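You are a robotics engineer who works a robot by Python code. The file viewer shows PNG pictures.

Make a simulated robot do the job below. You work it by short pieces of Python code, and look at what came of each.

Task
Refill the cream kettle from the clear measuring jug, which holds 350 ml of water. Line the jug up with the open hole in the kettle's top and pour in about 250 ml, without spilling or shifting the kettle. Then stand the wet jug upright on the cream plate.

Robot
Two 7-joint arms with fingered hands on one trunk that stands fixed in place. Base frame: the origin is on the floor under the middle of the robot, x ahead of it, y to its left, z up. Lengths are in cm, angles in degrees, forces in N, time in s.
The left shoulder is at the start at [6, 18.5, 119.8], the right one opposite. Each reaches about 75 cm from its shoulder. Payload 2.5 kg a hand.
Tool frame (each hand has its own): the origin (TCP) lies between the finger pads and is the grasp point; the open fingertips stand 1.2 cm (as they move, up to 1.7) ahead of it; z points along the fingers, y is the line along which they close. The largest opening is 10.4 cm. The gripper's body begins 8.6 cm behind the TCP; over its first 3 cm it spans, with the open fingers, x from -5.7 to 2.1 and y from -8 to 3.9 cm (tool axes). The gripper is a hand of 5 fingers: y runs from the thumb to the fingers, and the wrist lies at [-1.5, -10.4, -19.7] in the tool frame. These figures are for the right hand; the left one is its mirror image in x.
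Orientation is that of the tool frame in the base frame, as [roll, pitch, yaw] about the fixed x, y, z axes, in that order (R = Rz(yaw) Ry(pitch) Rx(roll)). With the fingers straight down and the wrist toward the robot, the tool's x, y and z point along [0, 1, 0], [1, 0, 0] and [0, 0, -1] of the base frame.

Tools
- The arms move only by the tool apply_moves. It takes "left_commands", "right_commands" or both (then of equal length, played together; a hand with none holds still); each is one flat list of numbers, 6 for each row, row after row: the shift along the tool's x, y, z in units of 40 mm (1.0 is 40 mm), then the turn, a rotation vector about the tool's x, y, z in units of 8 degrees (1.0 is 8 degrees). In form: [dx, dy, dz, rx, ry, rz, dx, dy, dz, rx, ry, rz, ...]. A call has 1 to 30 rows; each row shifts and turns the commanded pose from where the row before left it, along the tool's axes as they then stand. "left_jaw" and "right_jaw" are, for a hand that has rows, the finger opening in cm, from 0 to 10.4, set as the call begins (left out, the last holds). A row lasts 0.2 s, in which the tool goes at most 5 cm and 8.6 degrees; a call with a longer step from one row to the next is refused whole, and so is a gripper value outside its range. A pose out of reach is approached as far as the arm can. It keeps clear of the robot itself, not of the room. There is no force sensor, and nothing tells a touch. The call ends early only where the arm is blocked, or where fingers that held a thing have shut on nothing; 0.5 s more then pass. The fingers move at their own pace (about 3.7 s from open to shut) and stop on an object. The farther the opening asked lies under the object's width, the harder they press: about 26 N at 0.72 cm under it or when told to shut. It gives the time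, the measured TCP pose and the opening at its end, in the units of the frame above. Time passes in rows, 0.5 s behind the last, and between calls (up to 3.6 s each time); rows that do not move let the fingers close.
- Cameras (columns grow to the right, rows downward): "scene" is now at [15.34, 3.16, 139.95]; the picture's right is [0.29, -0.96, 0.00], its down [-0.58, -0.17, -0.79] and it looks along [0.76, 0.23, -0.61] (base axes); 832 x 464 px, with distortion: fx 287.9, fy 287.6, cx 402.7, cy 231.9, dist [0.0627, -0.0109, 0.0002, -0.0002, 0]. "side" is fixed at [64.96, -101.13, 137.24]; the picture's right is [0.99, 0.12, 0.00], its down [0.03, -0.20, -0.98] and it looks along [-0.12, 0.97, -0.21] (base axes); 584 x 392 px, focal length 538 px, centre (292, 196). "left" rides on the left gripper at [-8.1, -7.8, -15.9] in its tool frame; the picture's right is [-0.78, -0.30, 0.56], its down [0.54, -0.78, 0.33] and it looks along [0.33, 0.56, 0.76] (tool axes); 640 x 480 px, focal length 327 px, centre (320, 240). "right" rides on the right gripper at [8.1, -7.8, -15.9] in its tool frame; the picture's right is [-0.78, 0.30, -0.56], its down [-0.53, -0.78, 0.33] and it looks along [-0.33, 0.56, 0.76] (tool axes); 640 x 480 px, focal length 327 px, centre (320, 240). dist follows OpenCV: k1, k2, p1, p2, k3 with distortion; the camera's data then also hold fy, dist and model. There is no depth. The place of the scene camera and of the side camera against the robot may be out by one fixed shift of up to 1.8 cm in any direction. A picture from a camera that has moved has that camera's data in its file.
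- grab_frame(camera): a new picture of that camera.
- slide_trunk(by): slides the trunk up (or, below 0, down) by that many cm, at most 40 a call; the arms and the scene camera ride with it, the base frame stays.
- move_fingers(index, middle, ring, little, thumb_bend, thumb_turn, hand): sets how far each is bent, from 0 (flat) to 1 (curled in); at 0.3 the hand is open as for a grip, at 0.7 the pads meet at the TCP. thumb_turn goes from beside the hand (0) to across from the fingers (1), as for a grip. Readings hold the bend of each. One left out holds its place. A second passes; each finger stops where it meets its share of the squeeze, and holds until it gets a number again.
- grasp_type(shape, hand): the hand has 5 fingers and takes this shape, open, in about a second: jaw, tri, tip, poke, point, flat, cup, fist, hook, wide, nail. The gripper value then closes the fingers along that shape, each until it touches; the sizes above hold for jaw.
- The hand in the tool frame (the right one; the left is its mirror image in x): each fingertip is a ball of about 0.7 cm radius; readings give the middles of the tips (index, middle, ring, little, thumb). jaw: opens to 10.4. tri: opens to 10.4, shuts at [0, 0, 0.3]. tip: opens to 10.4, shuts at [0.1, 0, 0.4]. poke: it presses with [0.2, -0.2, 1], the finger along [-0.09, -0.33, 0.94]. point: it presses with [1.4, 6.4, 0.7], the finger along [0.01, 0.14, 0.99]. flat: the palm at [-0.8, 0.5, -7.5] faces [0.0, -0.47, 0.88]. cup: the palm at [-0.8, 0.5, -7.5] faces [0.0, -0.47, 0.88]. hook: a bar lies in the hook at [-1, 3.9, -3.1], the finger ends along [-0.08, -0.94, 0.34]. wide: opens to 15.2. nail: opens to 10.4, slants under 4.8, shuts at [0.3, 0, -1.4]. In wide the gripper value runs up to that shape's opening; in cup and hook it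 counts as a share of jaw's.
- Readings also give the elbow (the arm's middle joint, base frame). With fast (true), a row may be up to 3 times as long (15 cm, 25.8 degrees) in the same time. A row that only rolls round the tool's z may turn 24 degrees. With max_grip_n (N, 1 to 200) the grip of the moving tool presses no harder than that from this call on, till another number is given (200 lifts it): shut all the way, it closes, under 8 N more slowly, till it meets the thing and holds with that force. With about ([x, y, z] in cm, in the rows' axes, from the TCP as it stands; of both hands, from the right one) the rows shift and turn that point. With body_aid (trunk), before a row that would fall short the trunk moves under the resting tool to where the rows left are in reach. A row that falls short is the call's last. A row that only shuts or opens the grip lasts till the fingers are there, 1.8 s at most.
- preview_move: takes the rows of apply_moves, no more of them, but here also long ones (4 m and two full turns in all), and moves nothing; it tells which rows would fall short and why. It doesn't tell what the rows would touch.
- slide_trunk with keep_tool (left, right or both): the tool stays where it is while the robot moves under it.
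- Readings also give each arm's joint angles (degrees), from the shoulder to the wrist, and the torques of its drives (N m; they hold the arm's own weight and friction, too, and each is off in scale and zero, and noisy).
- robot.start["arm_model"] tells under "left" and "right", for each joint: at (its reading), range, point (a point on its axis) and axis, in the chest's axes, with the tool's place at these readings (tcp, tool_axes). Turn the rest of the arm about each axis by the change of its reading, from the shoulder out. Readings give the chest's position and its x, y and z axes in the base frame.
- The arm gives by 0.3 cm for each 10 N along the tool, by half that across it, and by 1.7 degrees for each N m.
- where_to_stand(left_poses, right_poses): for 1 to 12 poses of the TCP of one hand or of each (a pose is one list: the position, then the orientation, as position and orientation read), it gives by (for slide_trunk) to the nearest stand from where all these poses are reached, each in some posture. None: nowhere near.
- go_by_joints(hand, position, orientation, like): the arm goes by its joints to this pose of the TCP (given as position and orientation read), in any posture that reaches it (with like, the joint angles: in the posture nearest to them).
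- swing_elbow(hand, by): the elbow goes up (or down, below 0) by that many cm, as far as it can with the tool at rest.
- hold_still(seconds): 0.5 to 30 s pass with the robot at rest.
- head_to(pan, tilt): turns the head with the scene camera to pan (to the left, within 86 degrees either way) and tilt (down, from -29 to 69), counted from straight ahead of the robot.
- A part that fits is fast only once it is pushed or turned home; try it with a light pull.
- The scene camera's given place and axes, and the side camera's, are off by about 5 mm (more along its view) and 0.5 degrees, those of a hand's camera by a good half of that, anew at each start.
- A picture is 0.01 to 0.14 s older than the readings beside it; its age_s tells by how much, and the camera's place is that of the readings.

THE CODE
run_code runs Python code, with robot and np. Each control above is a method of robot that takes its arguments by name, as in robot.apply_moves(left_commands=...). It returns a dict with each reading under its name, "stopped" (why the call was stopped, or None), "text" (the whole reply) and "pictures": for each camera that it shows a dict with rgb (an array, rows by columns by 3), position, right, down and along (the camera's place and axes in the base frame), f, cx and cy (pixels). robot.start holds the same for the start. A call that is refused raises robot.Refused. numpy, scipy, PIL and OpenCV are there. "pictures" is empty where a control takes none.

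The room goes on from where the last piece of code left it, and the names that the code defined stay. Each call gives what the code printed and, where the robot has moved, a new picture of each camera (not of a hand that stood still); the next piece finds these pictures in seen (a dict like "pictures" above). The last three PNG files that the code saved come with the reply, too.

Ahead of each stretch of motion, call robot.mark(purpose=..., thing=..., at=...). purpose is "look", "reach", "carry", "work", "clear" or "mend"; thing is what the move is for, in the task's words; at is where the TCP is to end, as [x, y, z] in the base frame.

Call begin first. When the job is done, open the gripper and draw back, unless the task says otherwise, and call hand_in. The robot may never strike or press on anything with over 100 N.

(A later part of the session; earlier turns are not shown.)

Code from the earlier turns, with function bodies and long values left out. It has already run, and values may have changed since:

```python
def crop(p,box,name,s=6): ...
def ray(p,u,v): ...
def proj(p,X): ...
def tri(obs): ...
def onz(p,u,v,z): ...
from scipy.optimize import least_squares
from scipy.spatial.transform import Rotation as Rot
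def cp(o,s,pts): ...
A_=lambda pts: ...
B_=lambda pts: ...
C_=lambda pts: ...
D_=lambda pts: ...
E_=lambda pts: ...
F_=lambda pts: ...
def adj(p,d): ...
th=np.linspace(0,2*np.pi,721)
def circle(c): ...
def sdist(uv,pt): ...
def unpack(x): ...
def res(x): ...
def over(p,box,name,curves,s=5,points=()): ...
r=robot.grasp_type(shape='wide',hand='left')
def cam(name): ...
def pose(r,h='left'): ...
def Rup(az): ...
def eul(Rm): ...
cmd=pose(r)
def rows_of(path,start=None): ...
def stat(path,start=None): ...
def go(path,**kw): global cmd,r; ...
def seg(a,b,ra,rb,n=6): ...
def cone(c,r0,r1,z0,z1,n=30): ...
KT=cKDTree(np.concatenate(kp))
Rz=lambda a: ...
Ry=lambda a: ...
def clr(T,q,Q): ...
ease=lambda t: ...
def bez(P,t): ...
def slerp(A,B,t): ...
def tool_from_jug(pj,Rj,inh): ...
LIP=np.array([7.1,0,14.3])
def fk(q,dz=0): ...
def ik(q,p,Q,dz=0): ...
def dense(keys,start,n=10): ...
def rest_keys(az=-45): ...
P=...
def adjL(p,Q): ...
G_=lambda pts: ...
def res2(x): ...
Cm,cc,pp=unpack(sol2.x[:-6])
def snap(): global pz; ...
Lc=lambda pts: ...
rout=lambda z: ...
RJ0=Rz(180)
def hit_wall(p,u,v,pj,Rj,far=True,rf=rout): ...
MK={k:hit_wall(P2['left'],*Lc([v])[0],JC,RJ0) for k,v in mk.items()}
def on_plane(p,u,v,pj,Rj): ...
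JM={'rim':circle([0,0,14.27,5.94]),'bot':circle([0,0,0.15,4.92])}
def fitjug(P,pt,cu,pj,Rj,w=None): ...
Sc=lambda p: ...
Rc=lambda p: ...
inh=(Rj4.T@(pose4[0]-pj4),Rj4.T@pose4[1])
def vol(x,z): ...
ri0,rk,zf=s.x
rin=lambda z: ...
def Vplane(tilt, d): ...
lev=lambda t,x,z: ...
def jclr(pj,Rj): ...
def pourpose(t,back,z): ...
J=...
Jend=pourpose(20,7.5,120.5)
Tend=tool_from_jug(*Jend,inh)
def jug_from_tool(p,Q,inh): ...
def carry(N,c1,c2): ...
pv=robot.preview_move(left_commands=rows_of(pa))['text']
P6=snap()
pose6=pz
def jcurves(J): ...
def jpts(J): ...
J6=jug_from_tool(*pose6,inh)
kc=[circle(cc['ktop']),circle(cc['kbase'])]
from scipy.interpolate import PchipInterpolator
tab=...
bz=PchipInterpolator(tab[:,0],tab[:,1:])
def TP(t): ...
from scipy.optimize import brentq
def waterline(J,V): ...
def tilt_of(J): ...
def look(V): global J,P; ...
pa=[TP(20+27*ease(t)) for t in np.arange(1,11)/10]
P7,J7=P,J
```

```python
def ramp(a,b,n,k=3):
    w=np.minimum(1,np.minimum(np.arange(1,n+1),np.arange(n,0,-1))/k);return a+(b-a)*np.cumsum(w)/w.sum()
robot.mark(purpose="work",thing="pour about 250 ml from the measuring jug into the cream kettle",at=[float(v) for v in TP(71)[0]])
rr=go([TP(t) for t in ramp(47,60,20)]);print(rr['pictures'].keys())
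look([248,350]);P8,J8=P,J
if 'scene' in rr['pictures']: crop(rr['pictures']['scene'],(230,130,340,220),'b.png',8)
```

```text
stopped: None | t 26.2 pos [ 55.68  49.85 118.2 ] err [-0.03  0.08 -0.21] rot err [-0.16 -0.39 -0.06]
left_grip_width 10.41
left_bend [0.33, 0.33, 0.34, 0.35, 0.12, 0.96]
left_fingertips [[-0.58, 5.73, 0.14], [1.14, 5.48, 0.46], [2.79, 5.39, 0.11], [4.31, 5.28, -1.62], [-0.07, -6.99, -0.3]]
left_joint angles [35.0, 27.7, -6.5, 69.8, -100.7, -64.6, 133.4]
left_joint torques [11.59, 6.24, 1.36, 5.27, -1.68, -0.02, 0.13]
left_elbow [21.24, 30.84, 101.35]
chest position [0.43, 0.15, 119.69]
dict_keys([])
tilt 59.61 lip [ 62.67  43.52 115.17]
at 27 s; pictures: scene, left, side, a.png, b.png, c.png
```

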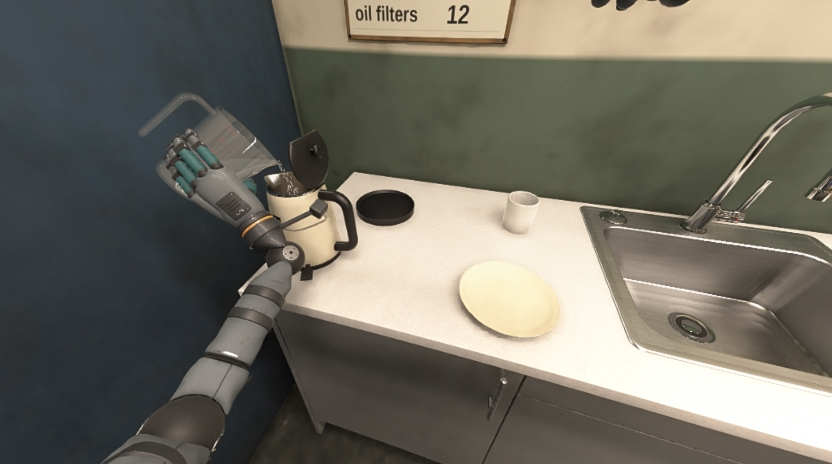

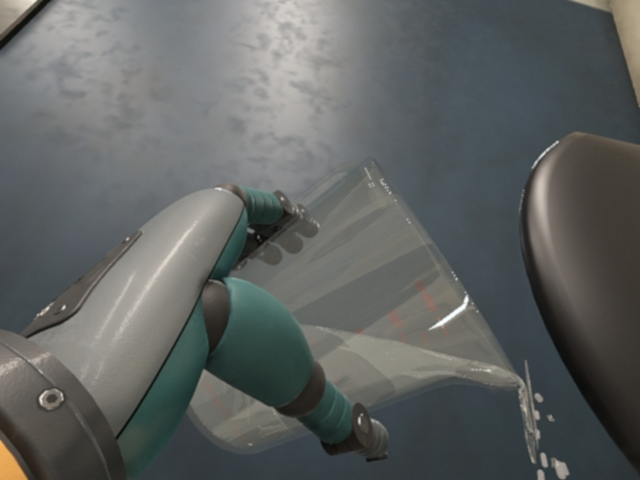

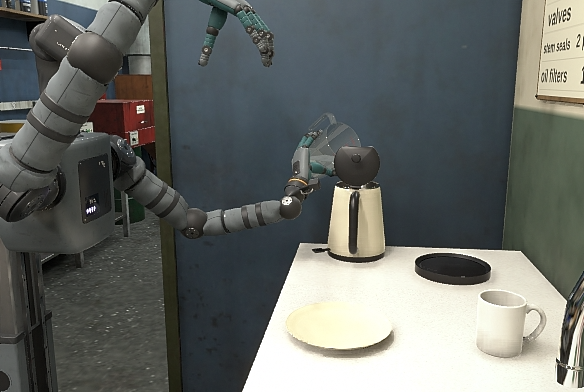

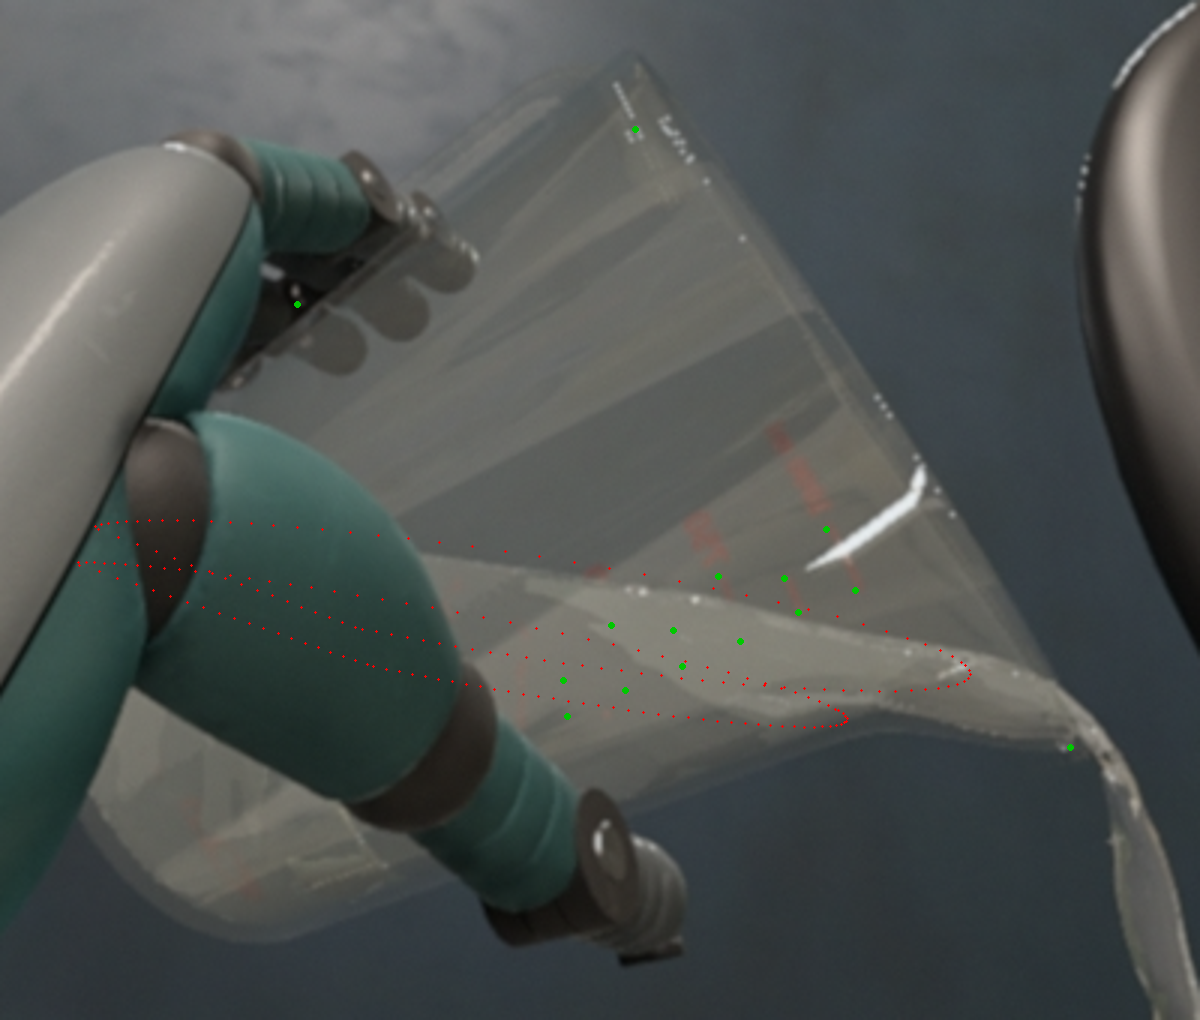

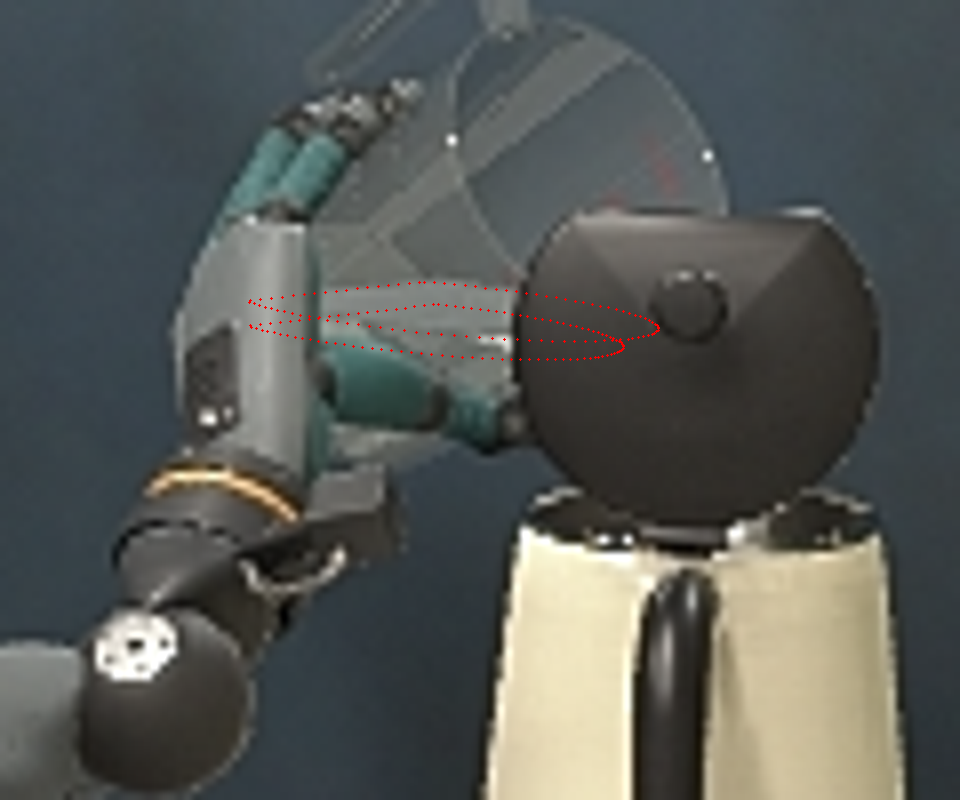

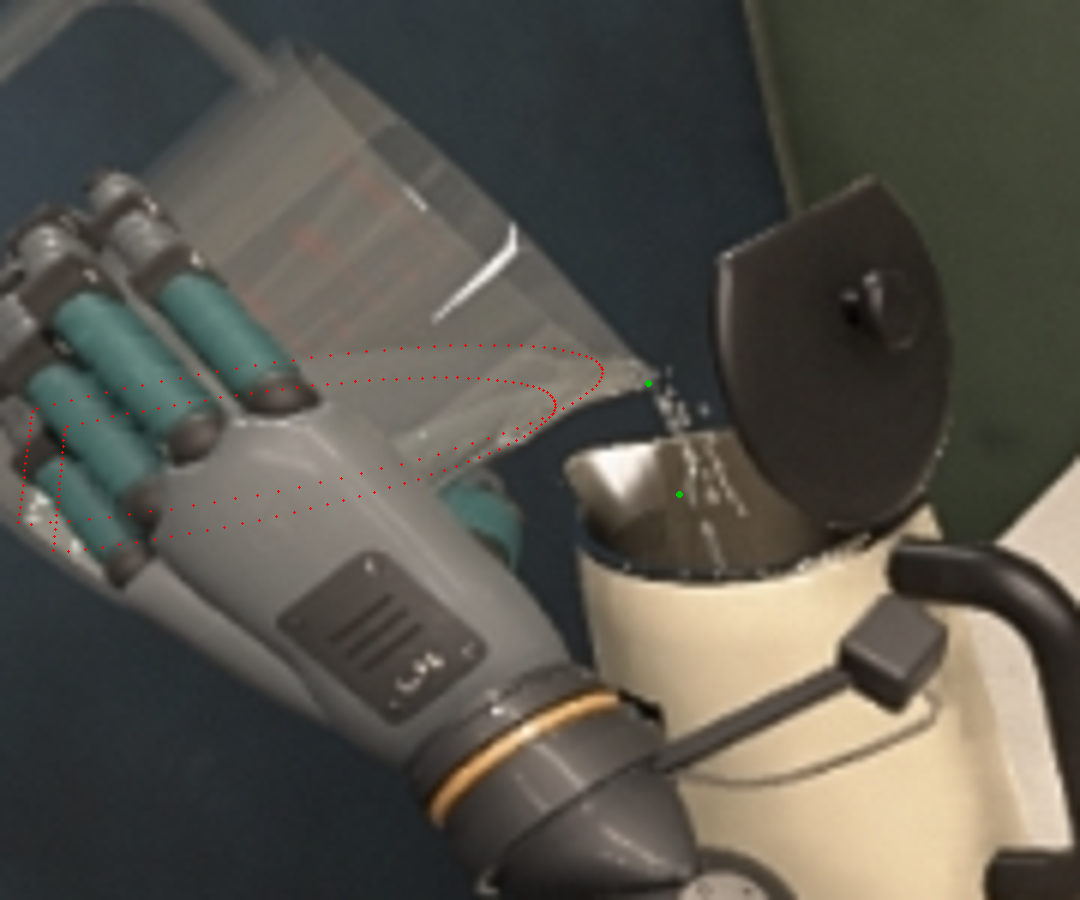

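```python
g=robot.grab_frame(camera='left');print(g['text'])
look([250,300]);P9,J9=P,J
def vol_at(p,J,uv):
    out=[]
    for u in uv:
        X=hit_wall(p,*u,*J,True,rin);n=J[1].T@[0,0,1.];out.append(round(Vplane(tilt_of(J),n@X)))
    return out
Lw=lambda p:cp((160,140),3,p)
print(vol_at(P7['left'],J7,Lw([(445,597),(540,640),(620,678)])),vol_at(P8['left'],J8,Lw([(430,554),(530,568),(640,588),(760,612)])))
print(vol_at(P6['left'],J6,Lc([(330,493),(440,585),(540,700),(590,790)])))
```

```text
taken
tilt 59.61 lip [ 62.67  43.52 115.17]
[370, 366, 358] [652, 660, 636, 588]
[372, 358, 357, 354]
at 33 s; pictures: a.png, b.png, c.png
```

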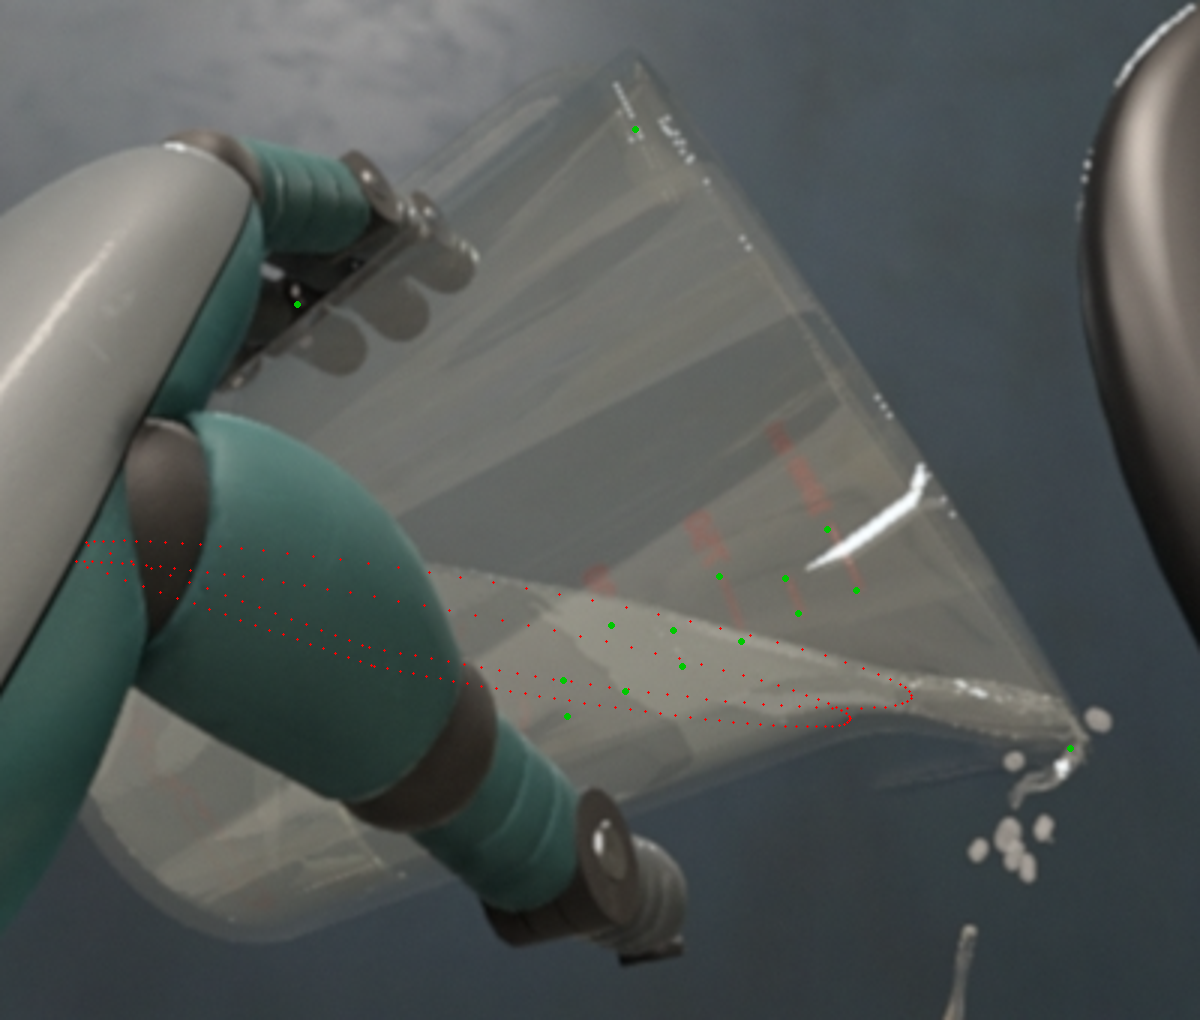

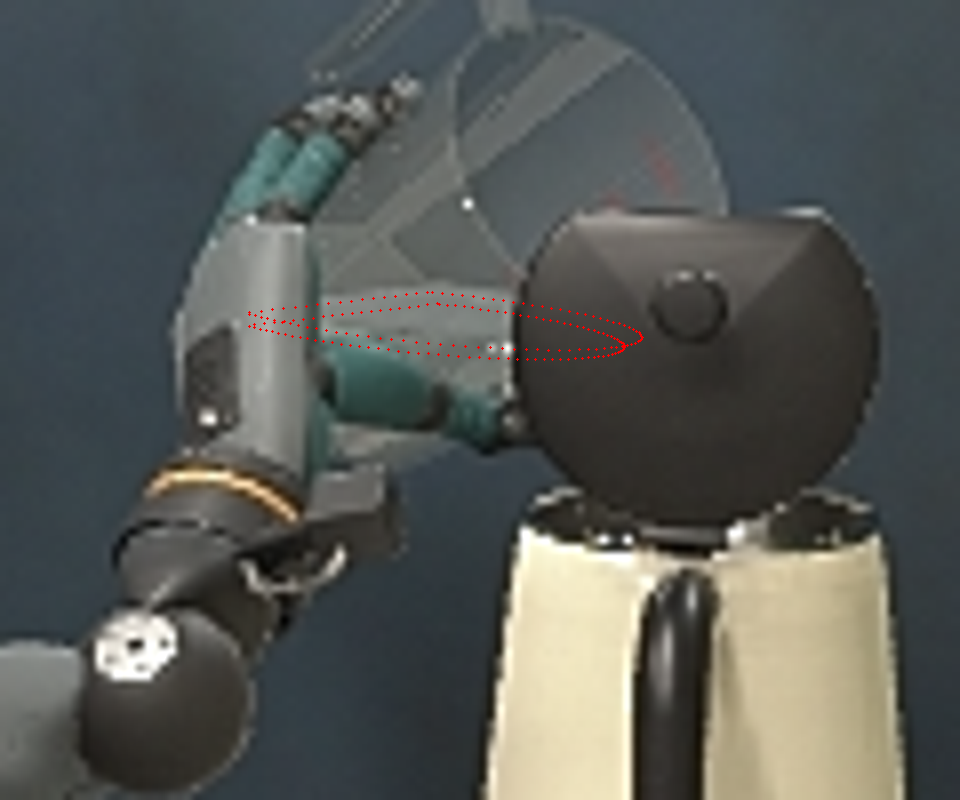

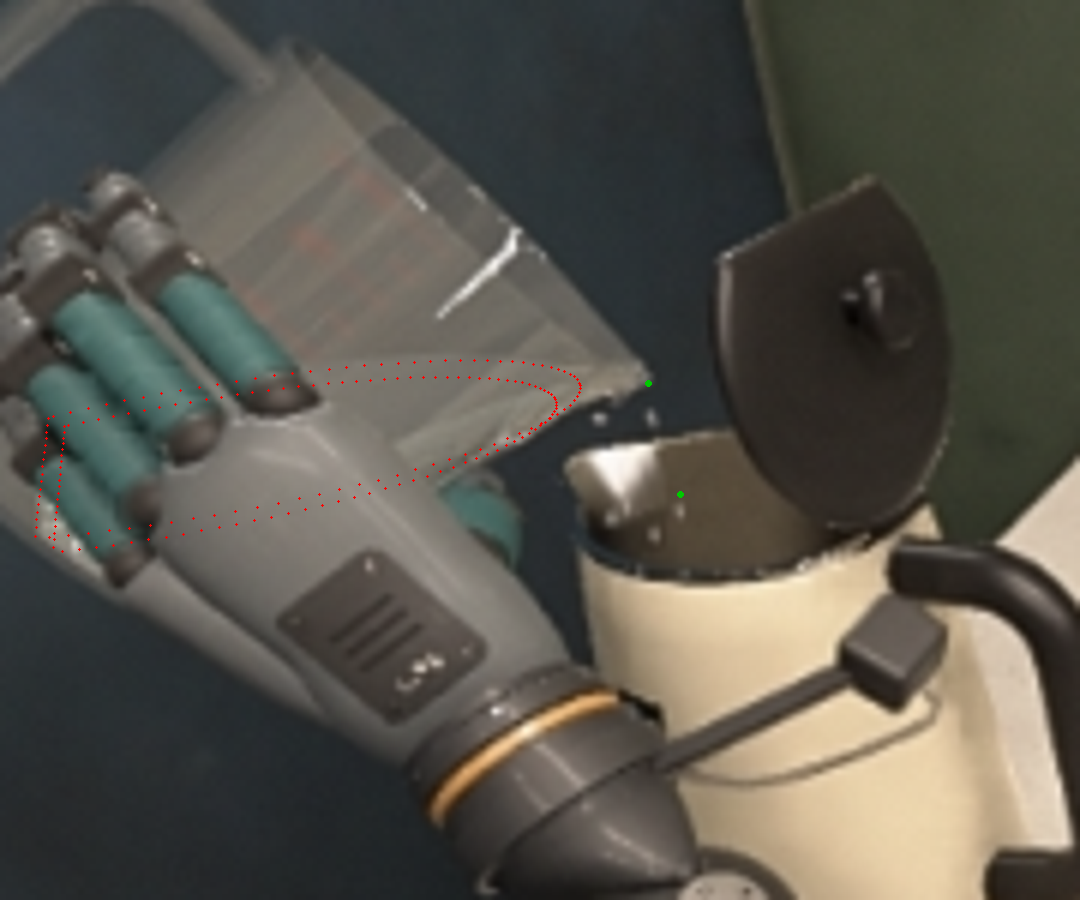

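```python
def vol_at(p,J,uv,far=False):
    n=J[1].T@[0,0,1.];return [round(Vplane(tilt_of(J),n@hit_wall(p,*u,*J,far,rin))) for u in uv]
v8=vol_at(P8['left'],J8,Lw([(430,554),(530,568),(640,588),(760,612)]));v9=vol_at(P9['left'],J9,Lw([(435,565),(530,584),(640,610),(760,641)]));print(v8,v9)
V8,V9=np.mean(v8)-3,np.mean(v9)-3
def head(t,V):
    return brentq(lambda d:Vplane(t,d)-V,-8,15)-lev(t,7.0,14.27)
def sim(V,tilts,c,h0):
    out=[]
    for t in tilts: V-=0.2*c*max(0,head(t,V)-h0)**2;out.append(V)
    return np.array(out)
hist=np.r_[ramp(47,59.6,20),[59.6]*55]
def f(x):
    o=sim(350,hist,*x);return [(o[21]-V8)/4,(o[50]-V9)/4,np.log(x[0]/45)/.6,(x[1]-.05)/.12]
s=least_squares(f,[45,.05],bounds=([10,-.2],[300,.4]));print(s.x,s.fun);Vnow=sim(350,hist,*s.x)[-1]
prof=lambda T:np.r_[ramp(60,T,14,2),[T]*8,ramp(T,60,5,2)]
for T in(70,71,72,73): print(T,sim(Vnow,prof(T)-.3,*s.x)[-1])
T=float(np.clip(brentq(lambda T:sim(Vnow,prof(T)-.3,*s.x)[-1]-100,66,78),70,72.5));print('T',T,(-np.diff(sim(Vnow,prof(T)-.3,*s.x))*5).round())
def TP2(t,w=1):
    b,z=bz(t);return tool_from_jug(*pourpose(t,b-1.0*w,z+w*0.3*np.clip((68-t)/8,0,1)),inh)
pa=[TP2(t,min(1,(i+1)/4)) for i,t in enumerate(prof(T))]
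cl=min(clr(KT,*a) for a in pa);print('clear',cl,min(jclr(*jug_from_tool(*a,inh)) for a in pa))
if cl>0.6:
    go(pa);look([100,150]);P10,J10=P,J
```

```text
[329, 331, 330, 332] [313, 307, 301, 296]
[54.44  0.14] [ 1.24 -0.85  0.32  0.71]
70 134.61913508765517
71 118.84162085914295
72 103.49473911691987
73 88.65229239949444
T 72.23224652229183 [ 9. 17. 26. 35. 45. 53. 61. 67. 72. 76. 79. 80. 72. 56. 45. 37. 30. 25.
 21. 18. 16.  3. -0. -0. -0. -0.]
clear 0.9506813447460203 1.9214671353198873
stopped: None | t 42.3 pos [ 56.36  49.18 118.51] err [-0.06  0.12 -0.2 ] rot err [ 0.1   0.21 -0.01]
left_grip_width 10.36
left_bend [0.3, 0.32, 0.33, 0.3, 0.3, 0.95]
left_fingertips [[-0.7, 5.96, 0.2], [1.17, 5.52, 0.35], [2.85, 5.56, 0.04], [4.5, 5.83, -1.93], [-0.31, -6.8, -0.14]]
left_joint angles [36.4, 27.0, -7.5, 69.0, -100.8, -64.6, 132.2]
left_joint torques [12.03, 4.73, 1.83, 5.32, -1.25, 0.03, 0.02]
left_elbow [21.74, 30.28, 101.44]
chest position [0.4, 0.13, 119.69]
tilt 60.22 lip [ 63.32  42.87 115.38]
at 43 s; pictures: scene, left, side, a.png, b.png, c.png
```

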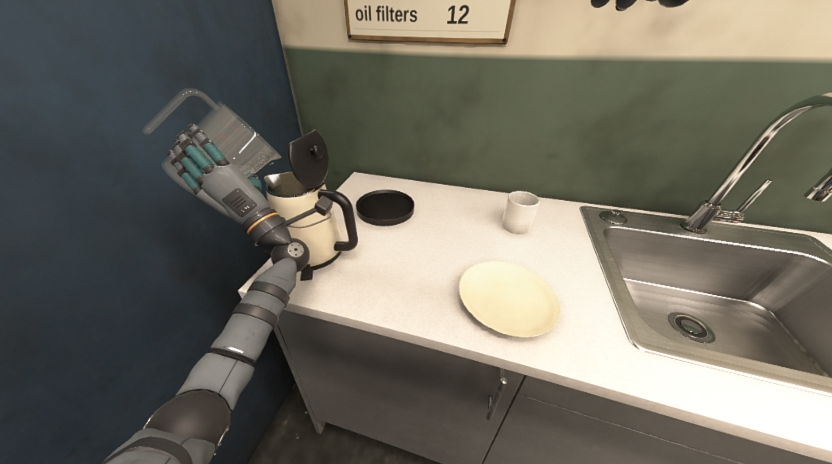

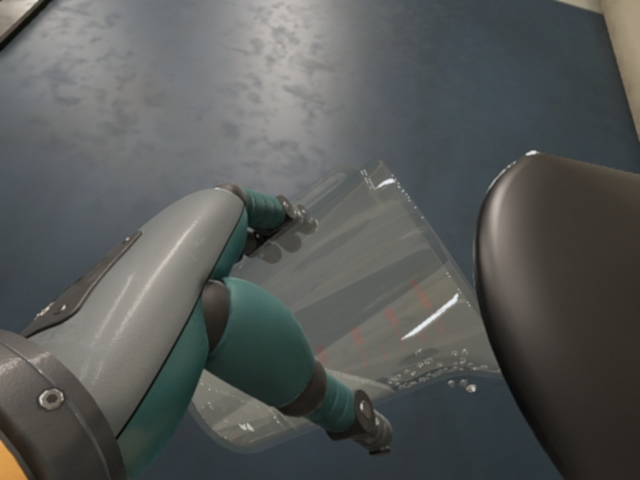

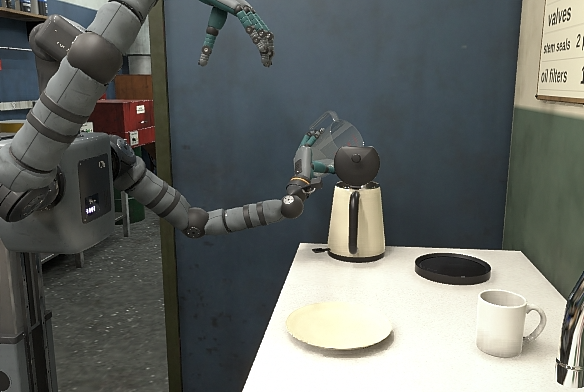

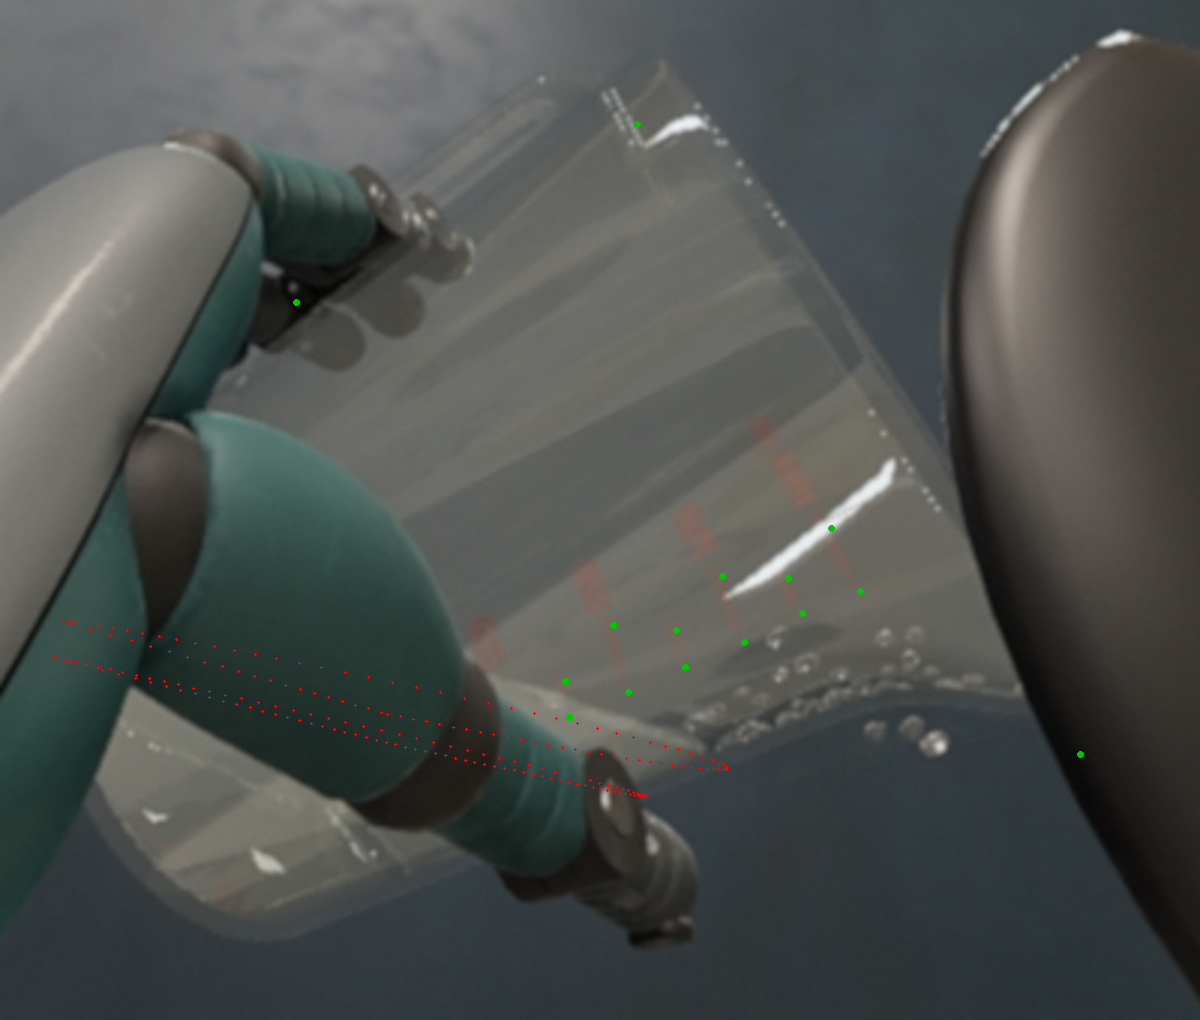

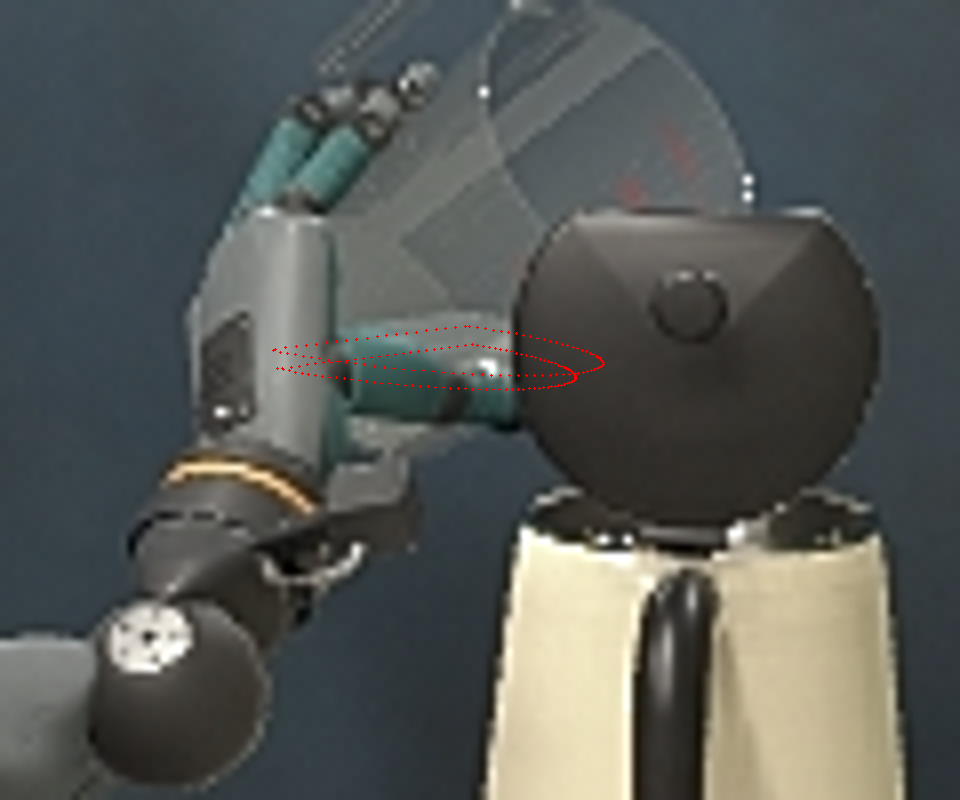

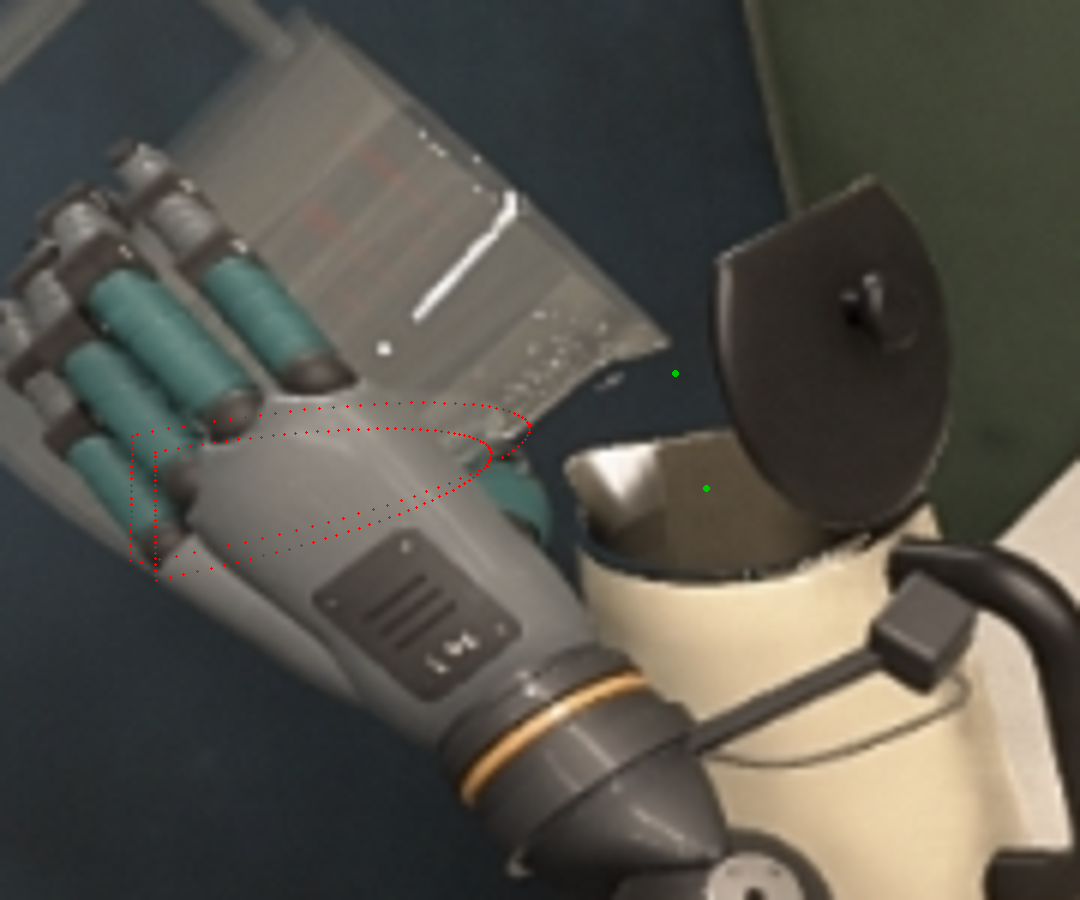

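```python
P11=snap();pose11=pz
def enh(p,lo=40,hi=150):
    q=dict(p);q['rgb']=np.clip((p['rgb'].astype(float)-lo)/(hi-lo)*255,0,255).astype(np.uint8);return q
J=jug_from_tool(*pz,inh)
crop(enh(P11['left']),(160,140,560,480),'a.png',3)
over(enh(P11['side'],40,170),(280,100,390,210),'b.png',jcurves(J)+kc,8)
over(enh(P11['scene'],30,150),(135,80,335,230),'c.png',jcurves(J)+kc,6,jpts(J))
```

```text
at 43 s; pictures: a.png, b.png, c.png
```

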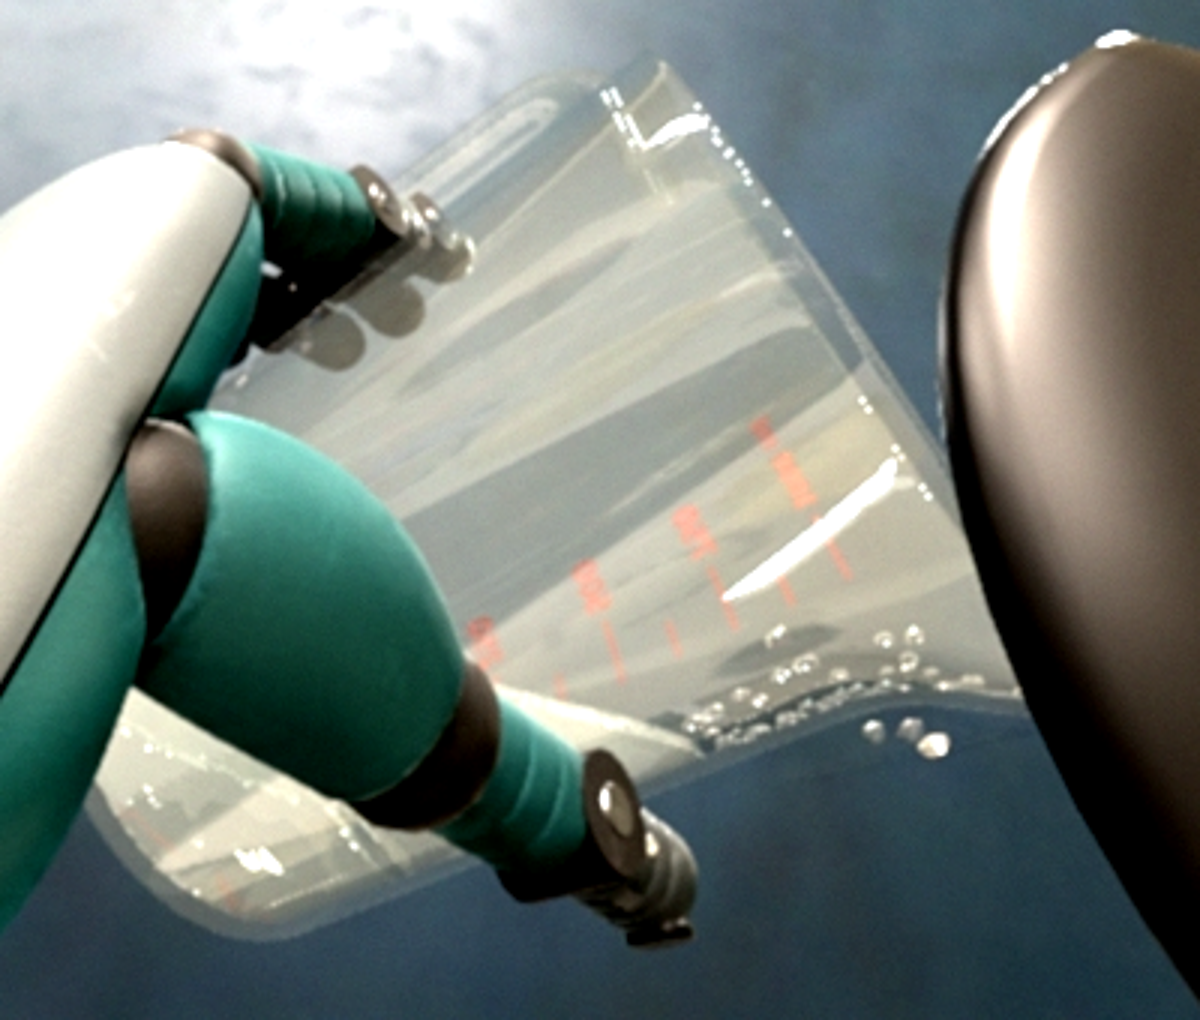

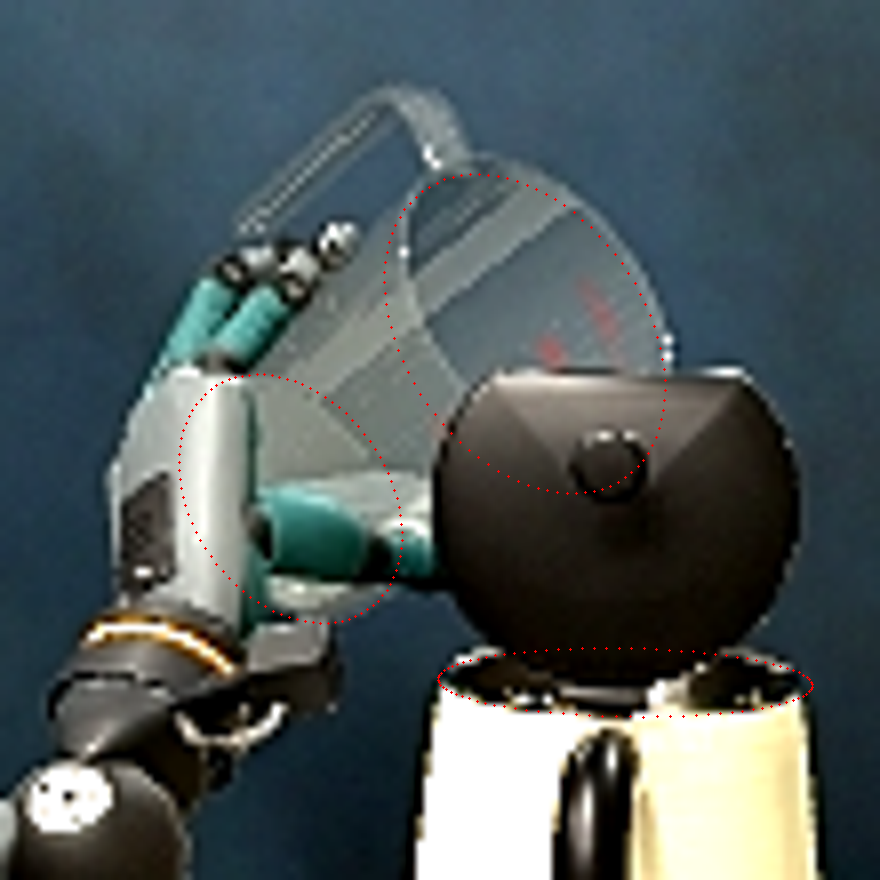

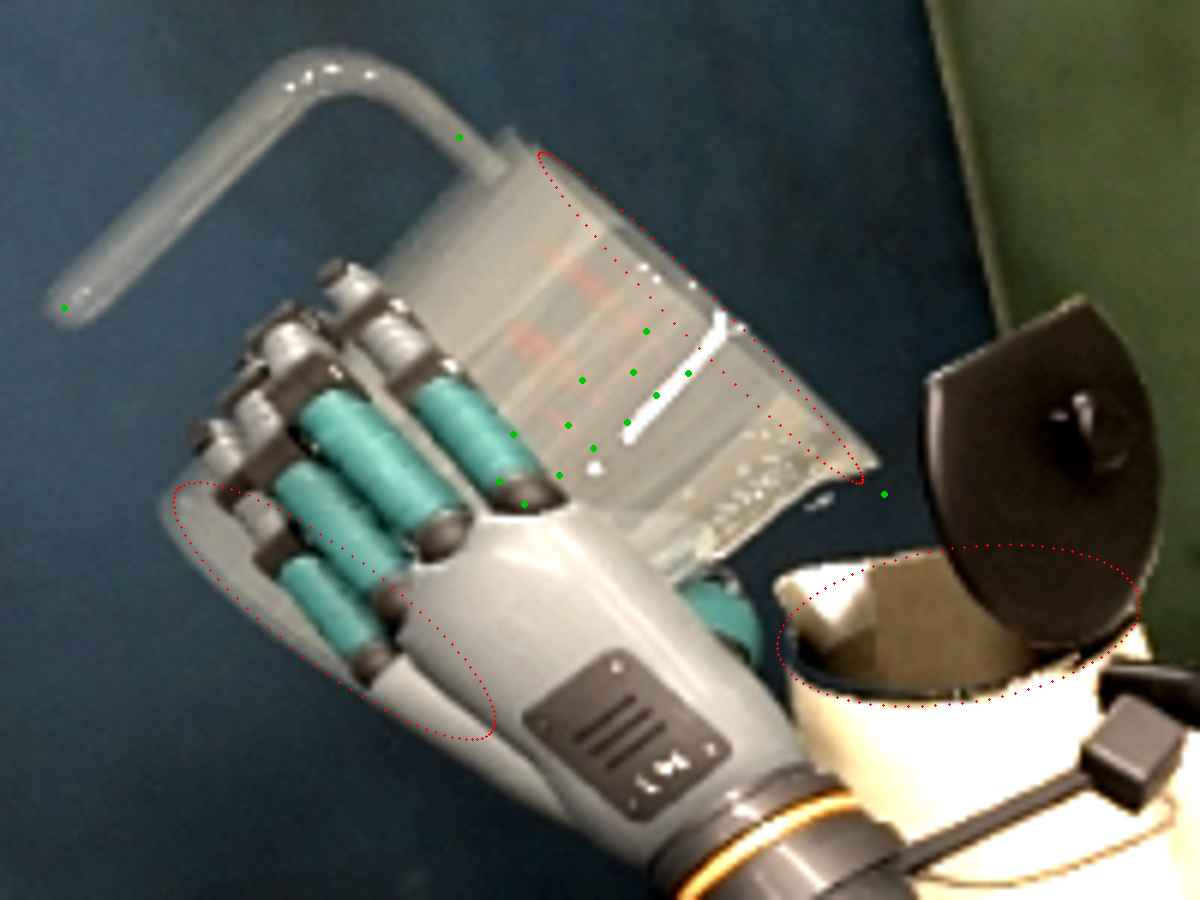

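```python
S2=lambda p:cp((280,100),8,p);C2=lambda p:cp((135,80),6,p)
m={'375a':(559,674),'500a':(606,619),'500b':(623,683),'625a':(668,621),'625b':(680,657),'750a':(711,568),'750b':(736,631),'875b':(793,604),'1000a':(817,517),'1000b':(851,580)}
J11=fitjug(P11,[('left',k,Lw([v])[0],.7) for k,v in m.items()]+[('scene','tip',C2([(877,463)])[0],.8),('scene','hend',C2([(62,314)])[0],1.5),('side','hend',S2([(246,226)])[0],1.2)],
 [('left','rim',Lw([(662,62),(697,106),(787,233),(900,395),(800,305),(860,402),(927,497)]),1.),('left','bot',Lw([(255,941),(170,905),(110,825)]),1.5),
  ('side','rim',S2([(402,252),(490,155),(580,198),(668,346),(455,395)]),1.),('scene','rim',C2([(512,128),(693,284),(655,280)]),1.),('scene','bot',C2([(162,505),(270,635)]),1.)],*J)
inh2=(J11[1].T@(pose11[0]-J11[0]),J11[1].T@pose11[1])
print('tilt',tilt_of(J11),'lip',J11[0]+J11[1]@LIP,'rot in jug axes',np.degrees(Rot.from_matrix(J[1].T@J11[1]).as_rotvec()),inh[0],inh2[0])
for ih,rd in((inh,rr),(inh2,r)):
    X=np.array(rd['left_fingertips'])@ih[1].T+ih[0];print('tips gap',np.hypot(X[:,0],X[:,1])-rout(X[:,2]),'az',np.degrees(np.arctan2(X[:,1],X[:,0])))
print('near',vol_at(P11['left'],J11,Lw([(500,684),(560,698),(620,716),(680,735)])),'far',vol_at(P11['left'],J11,Lw([(560,730),(640,750)]),True))
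print('P10',vol_at(P10['left'],J11,Lw([(500,678),(560,692),(620,714),(680,733)])))
over(enh(P11['left']),(160,140,560,480),'a.png',jcurves(J11)+[waterline(J11,150)],3,jpts(J11))
over(enh(P11['side'],40,170),(280,100,390,210),'b.png',jcurves(J11)+[waterline(J11,150)],8)
crop(P11['scene'],(220,230,380,320),'c.png',7)
```

```text
rms 1.9703321161089125
tilt 59.484604759905935 lip [ 63.83  43.37 115.57] rot in jug axes [-2.11 -0.71  2.84] [-0.28 -0.47  7.71] [-0.24 -0.58  7.67]
tips gap [0.57 0.44 0.48 0.81 1.2 ] az [-167.58 -170.97 -167.85 -151.32    3.59]
tips gap [0.74 0.44 0.63 1.42 1.05] az [-169.55 -171.86 -169.84 -153.49    0.74]
near [169, 169, 165, 161] far [175, 162]
P10 [177, 176, 168, 165]
at 43 s; pictures: a.png, b.png, c.png
```

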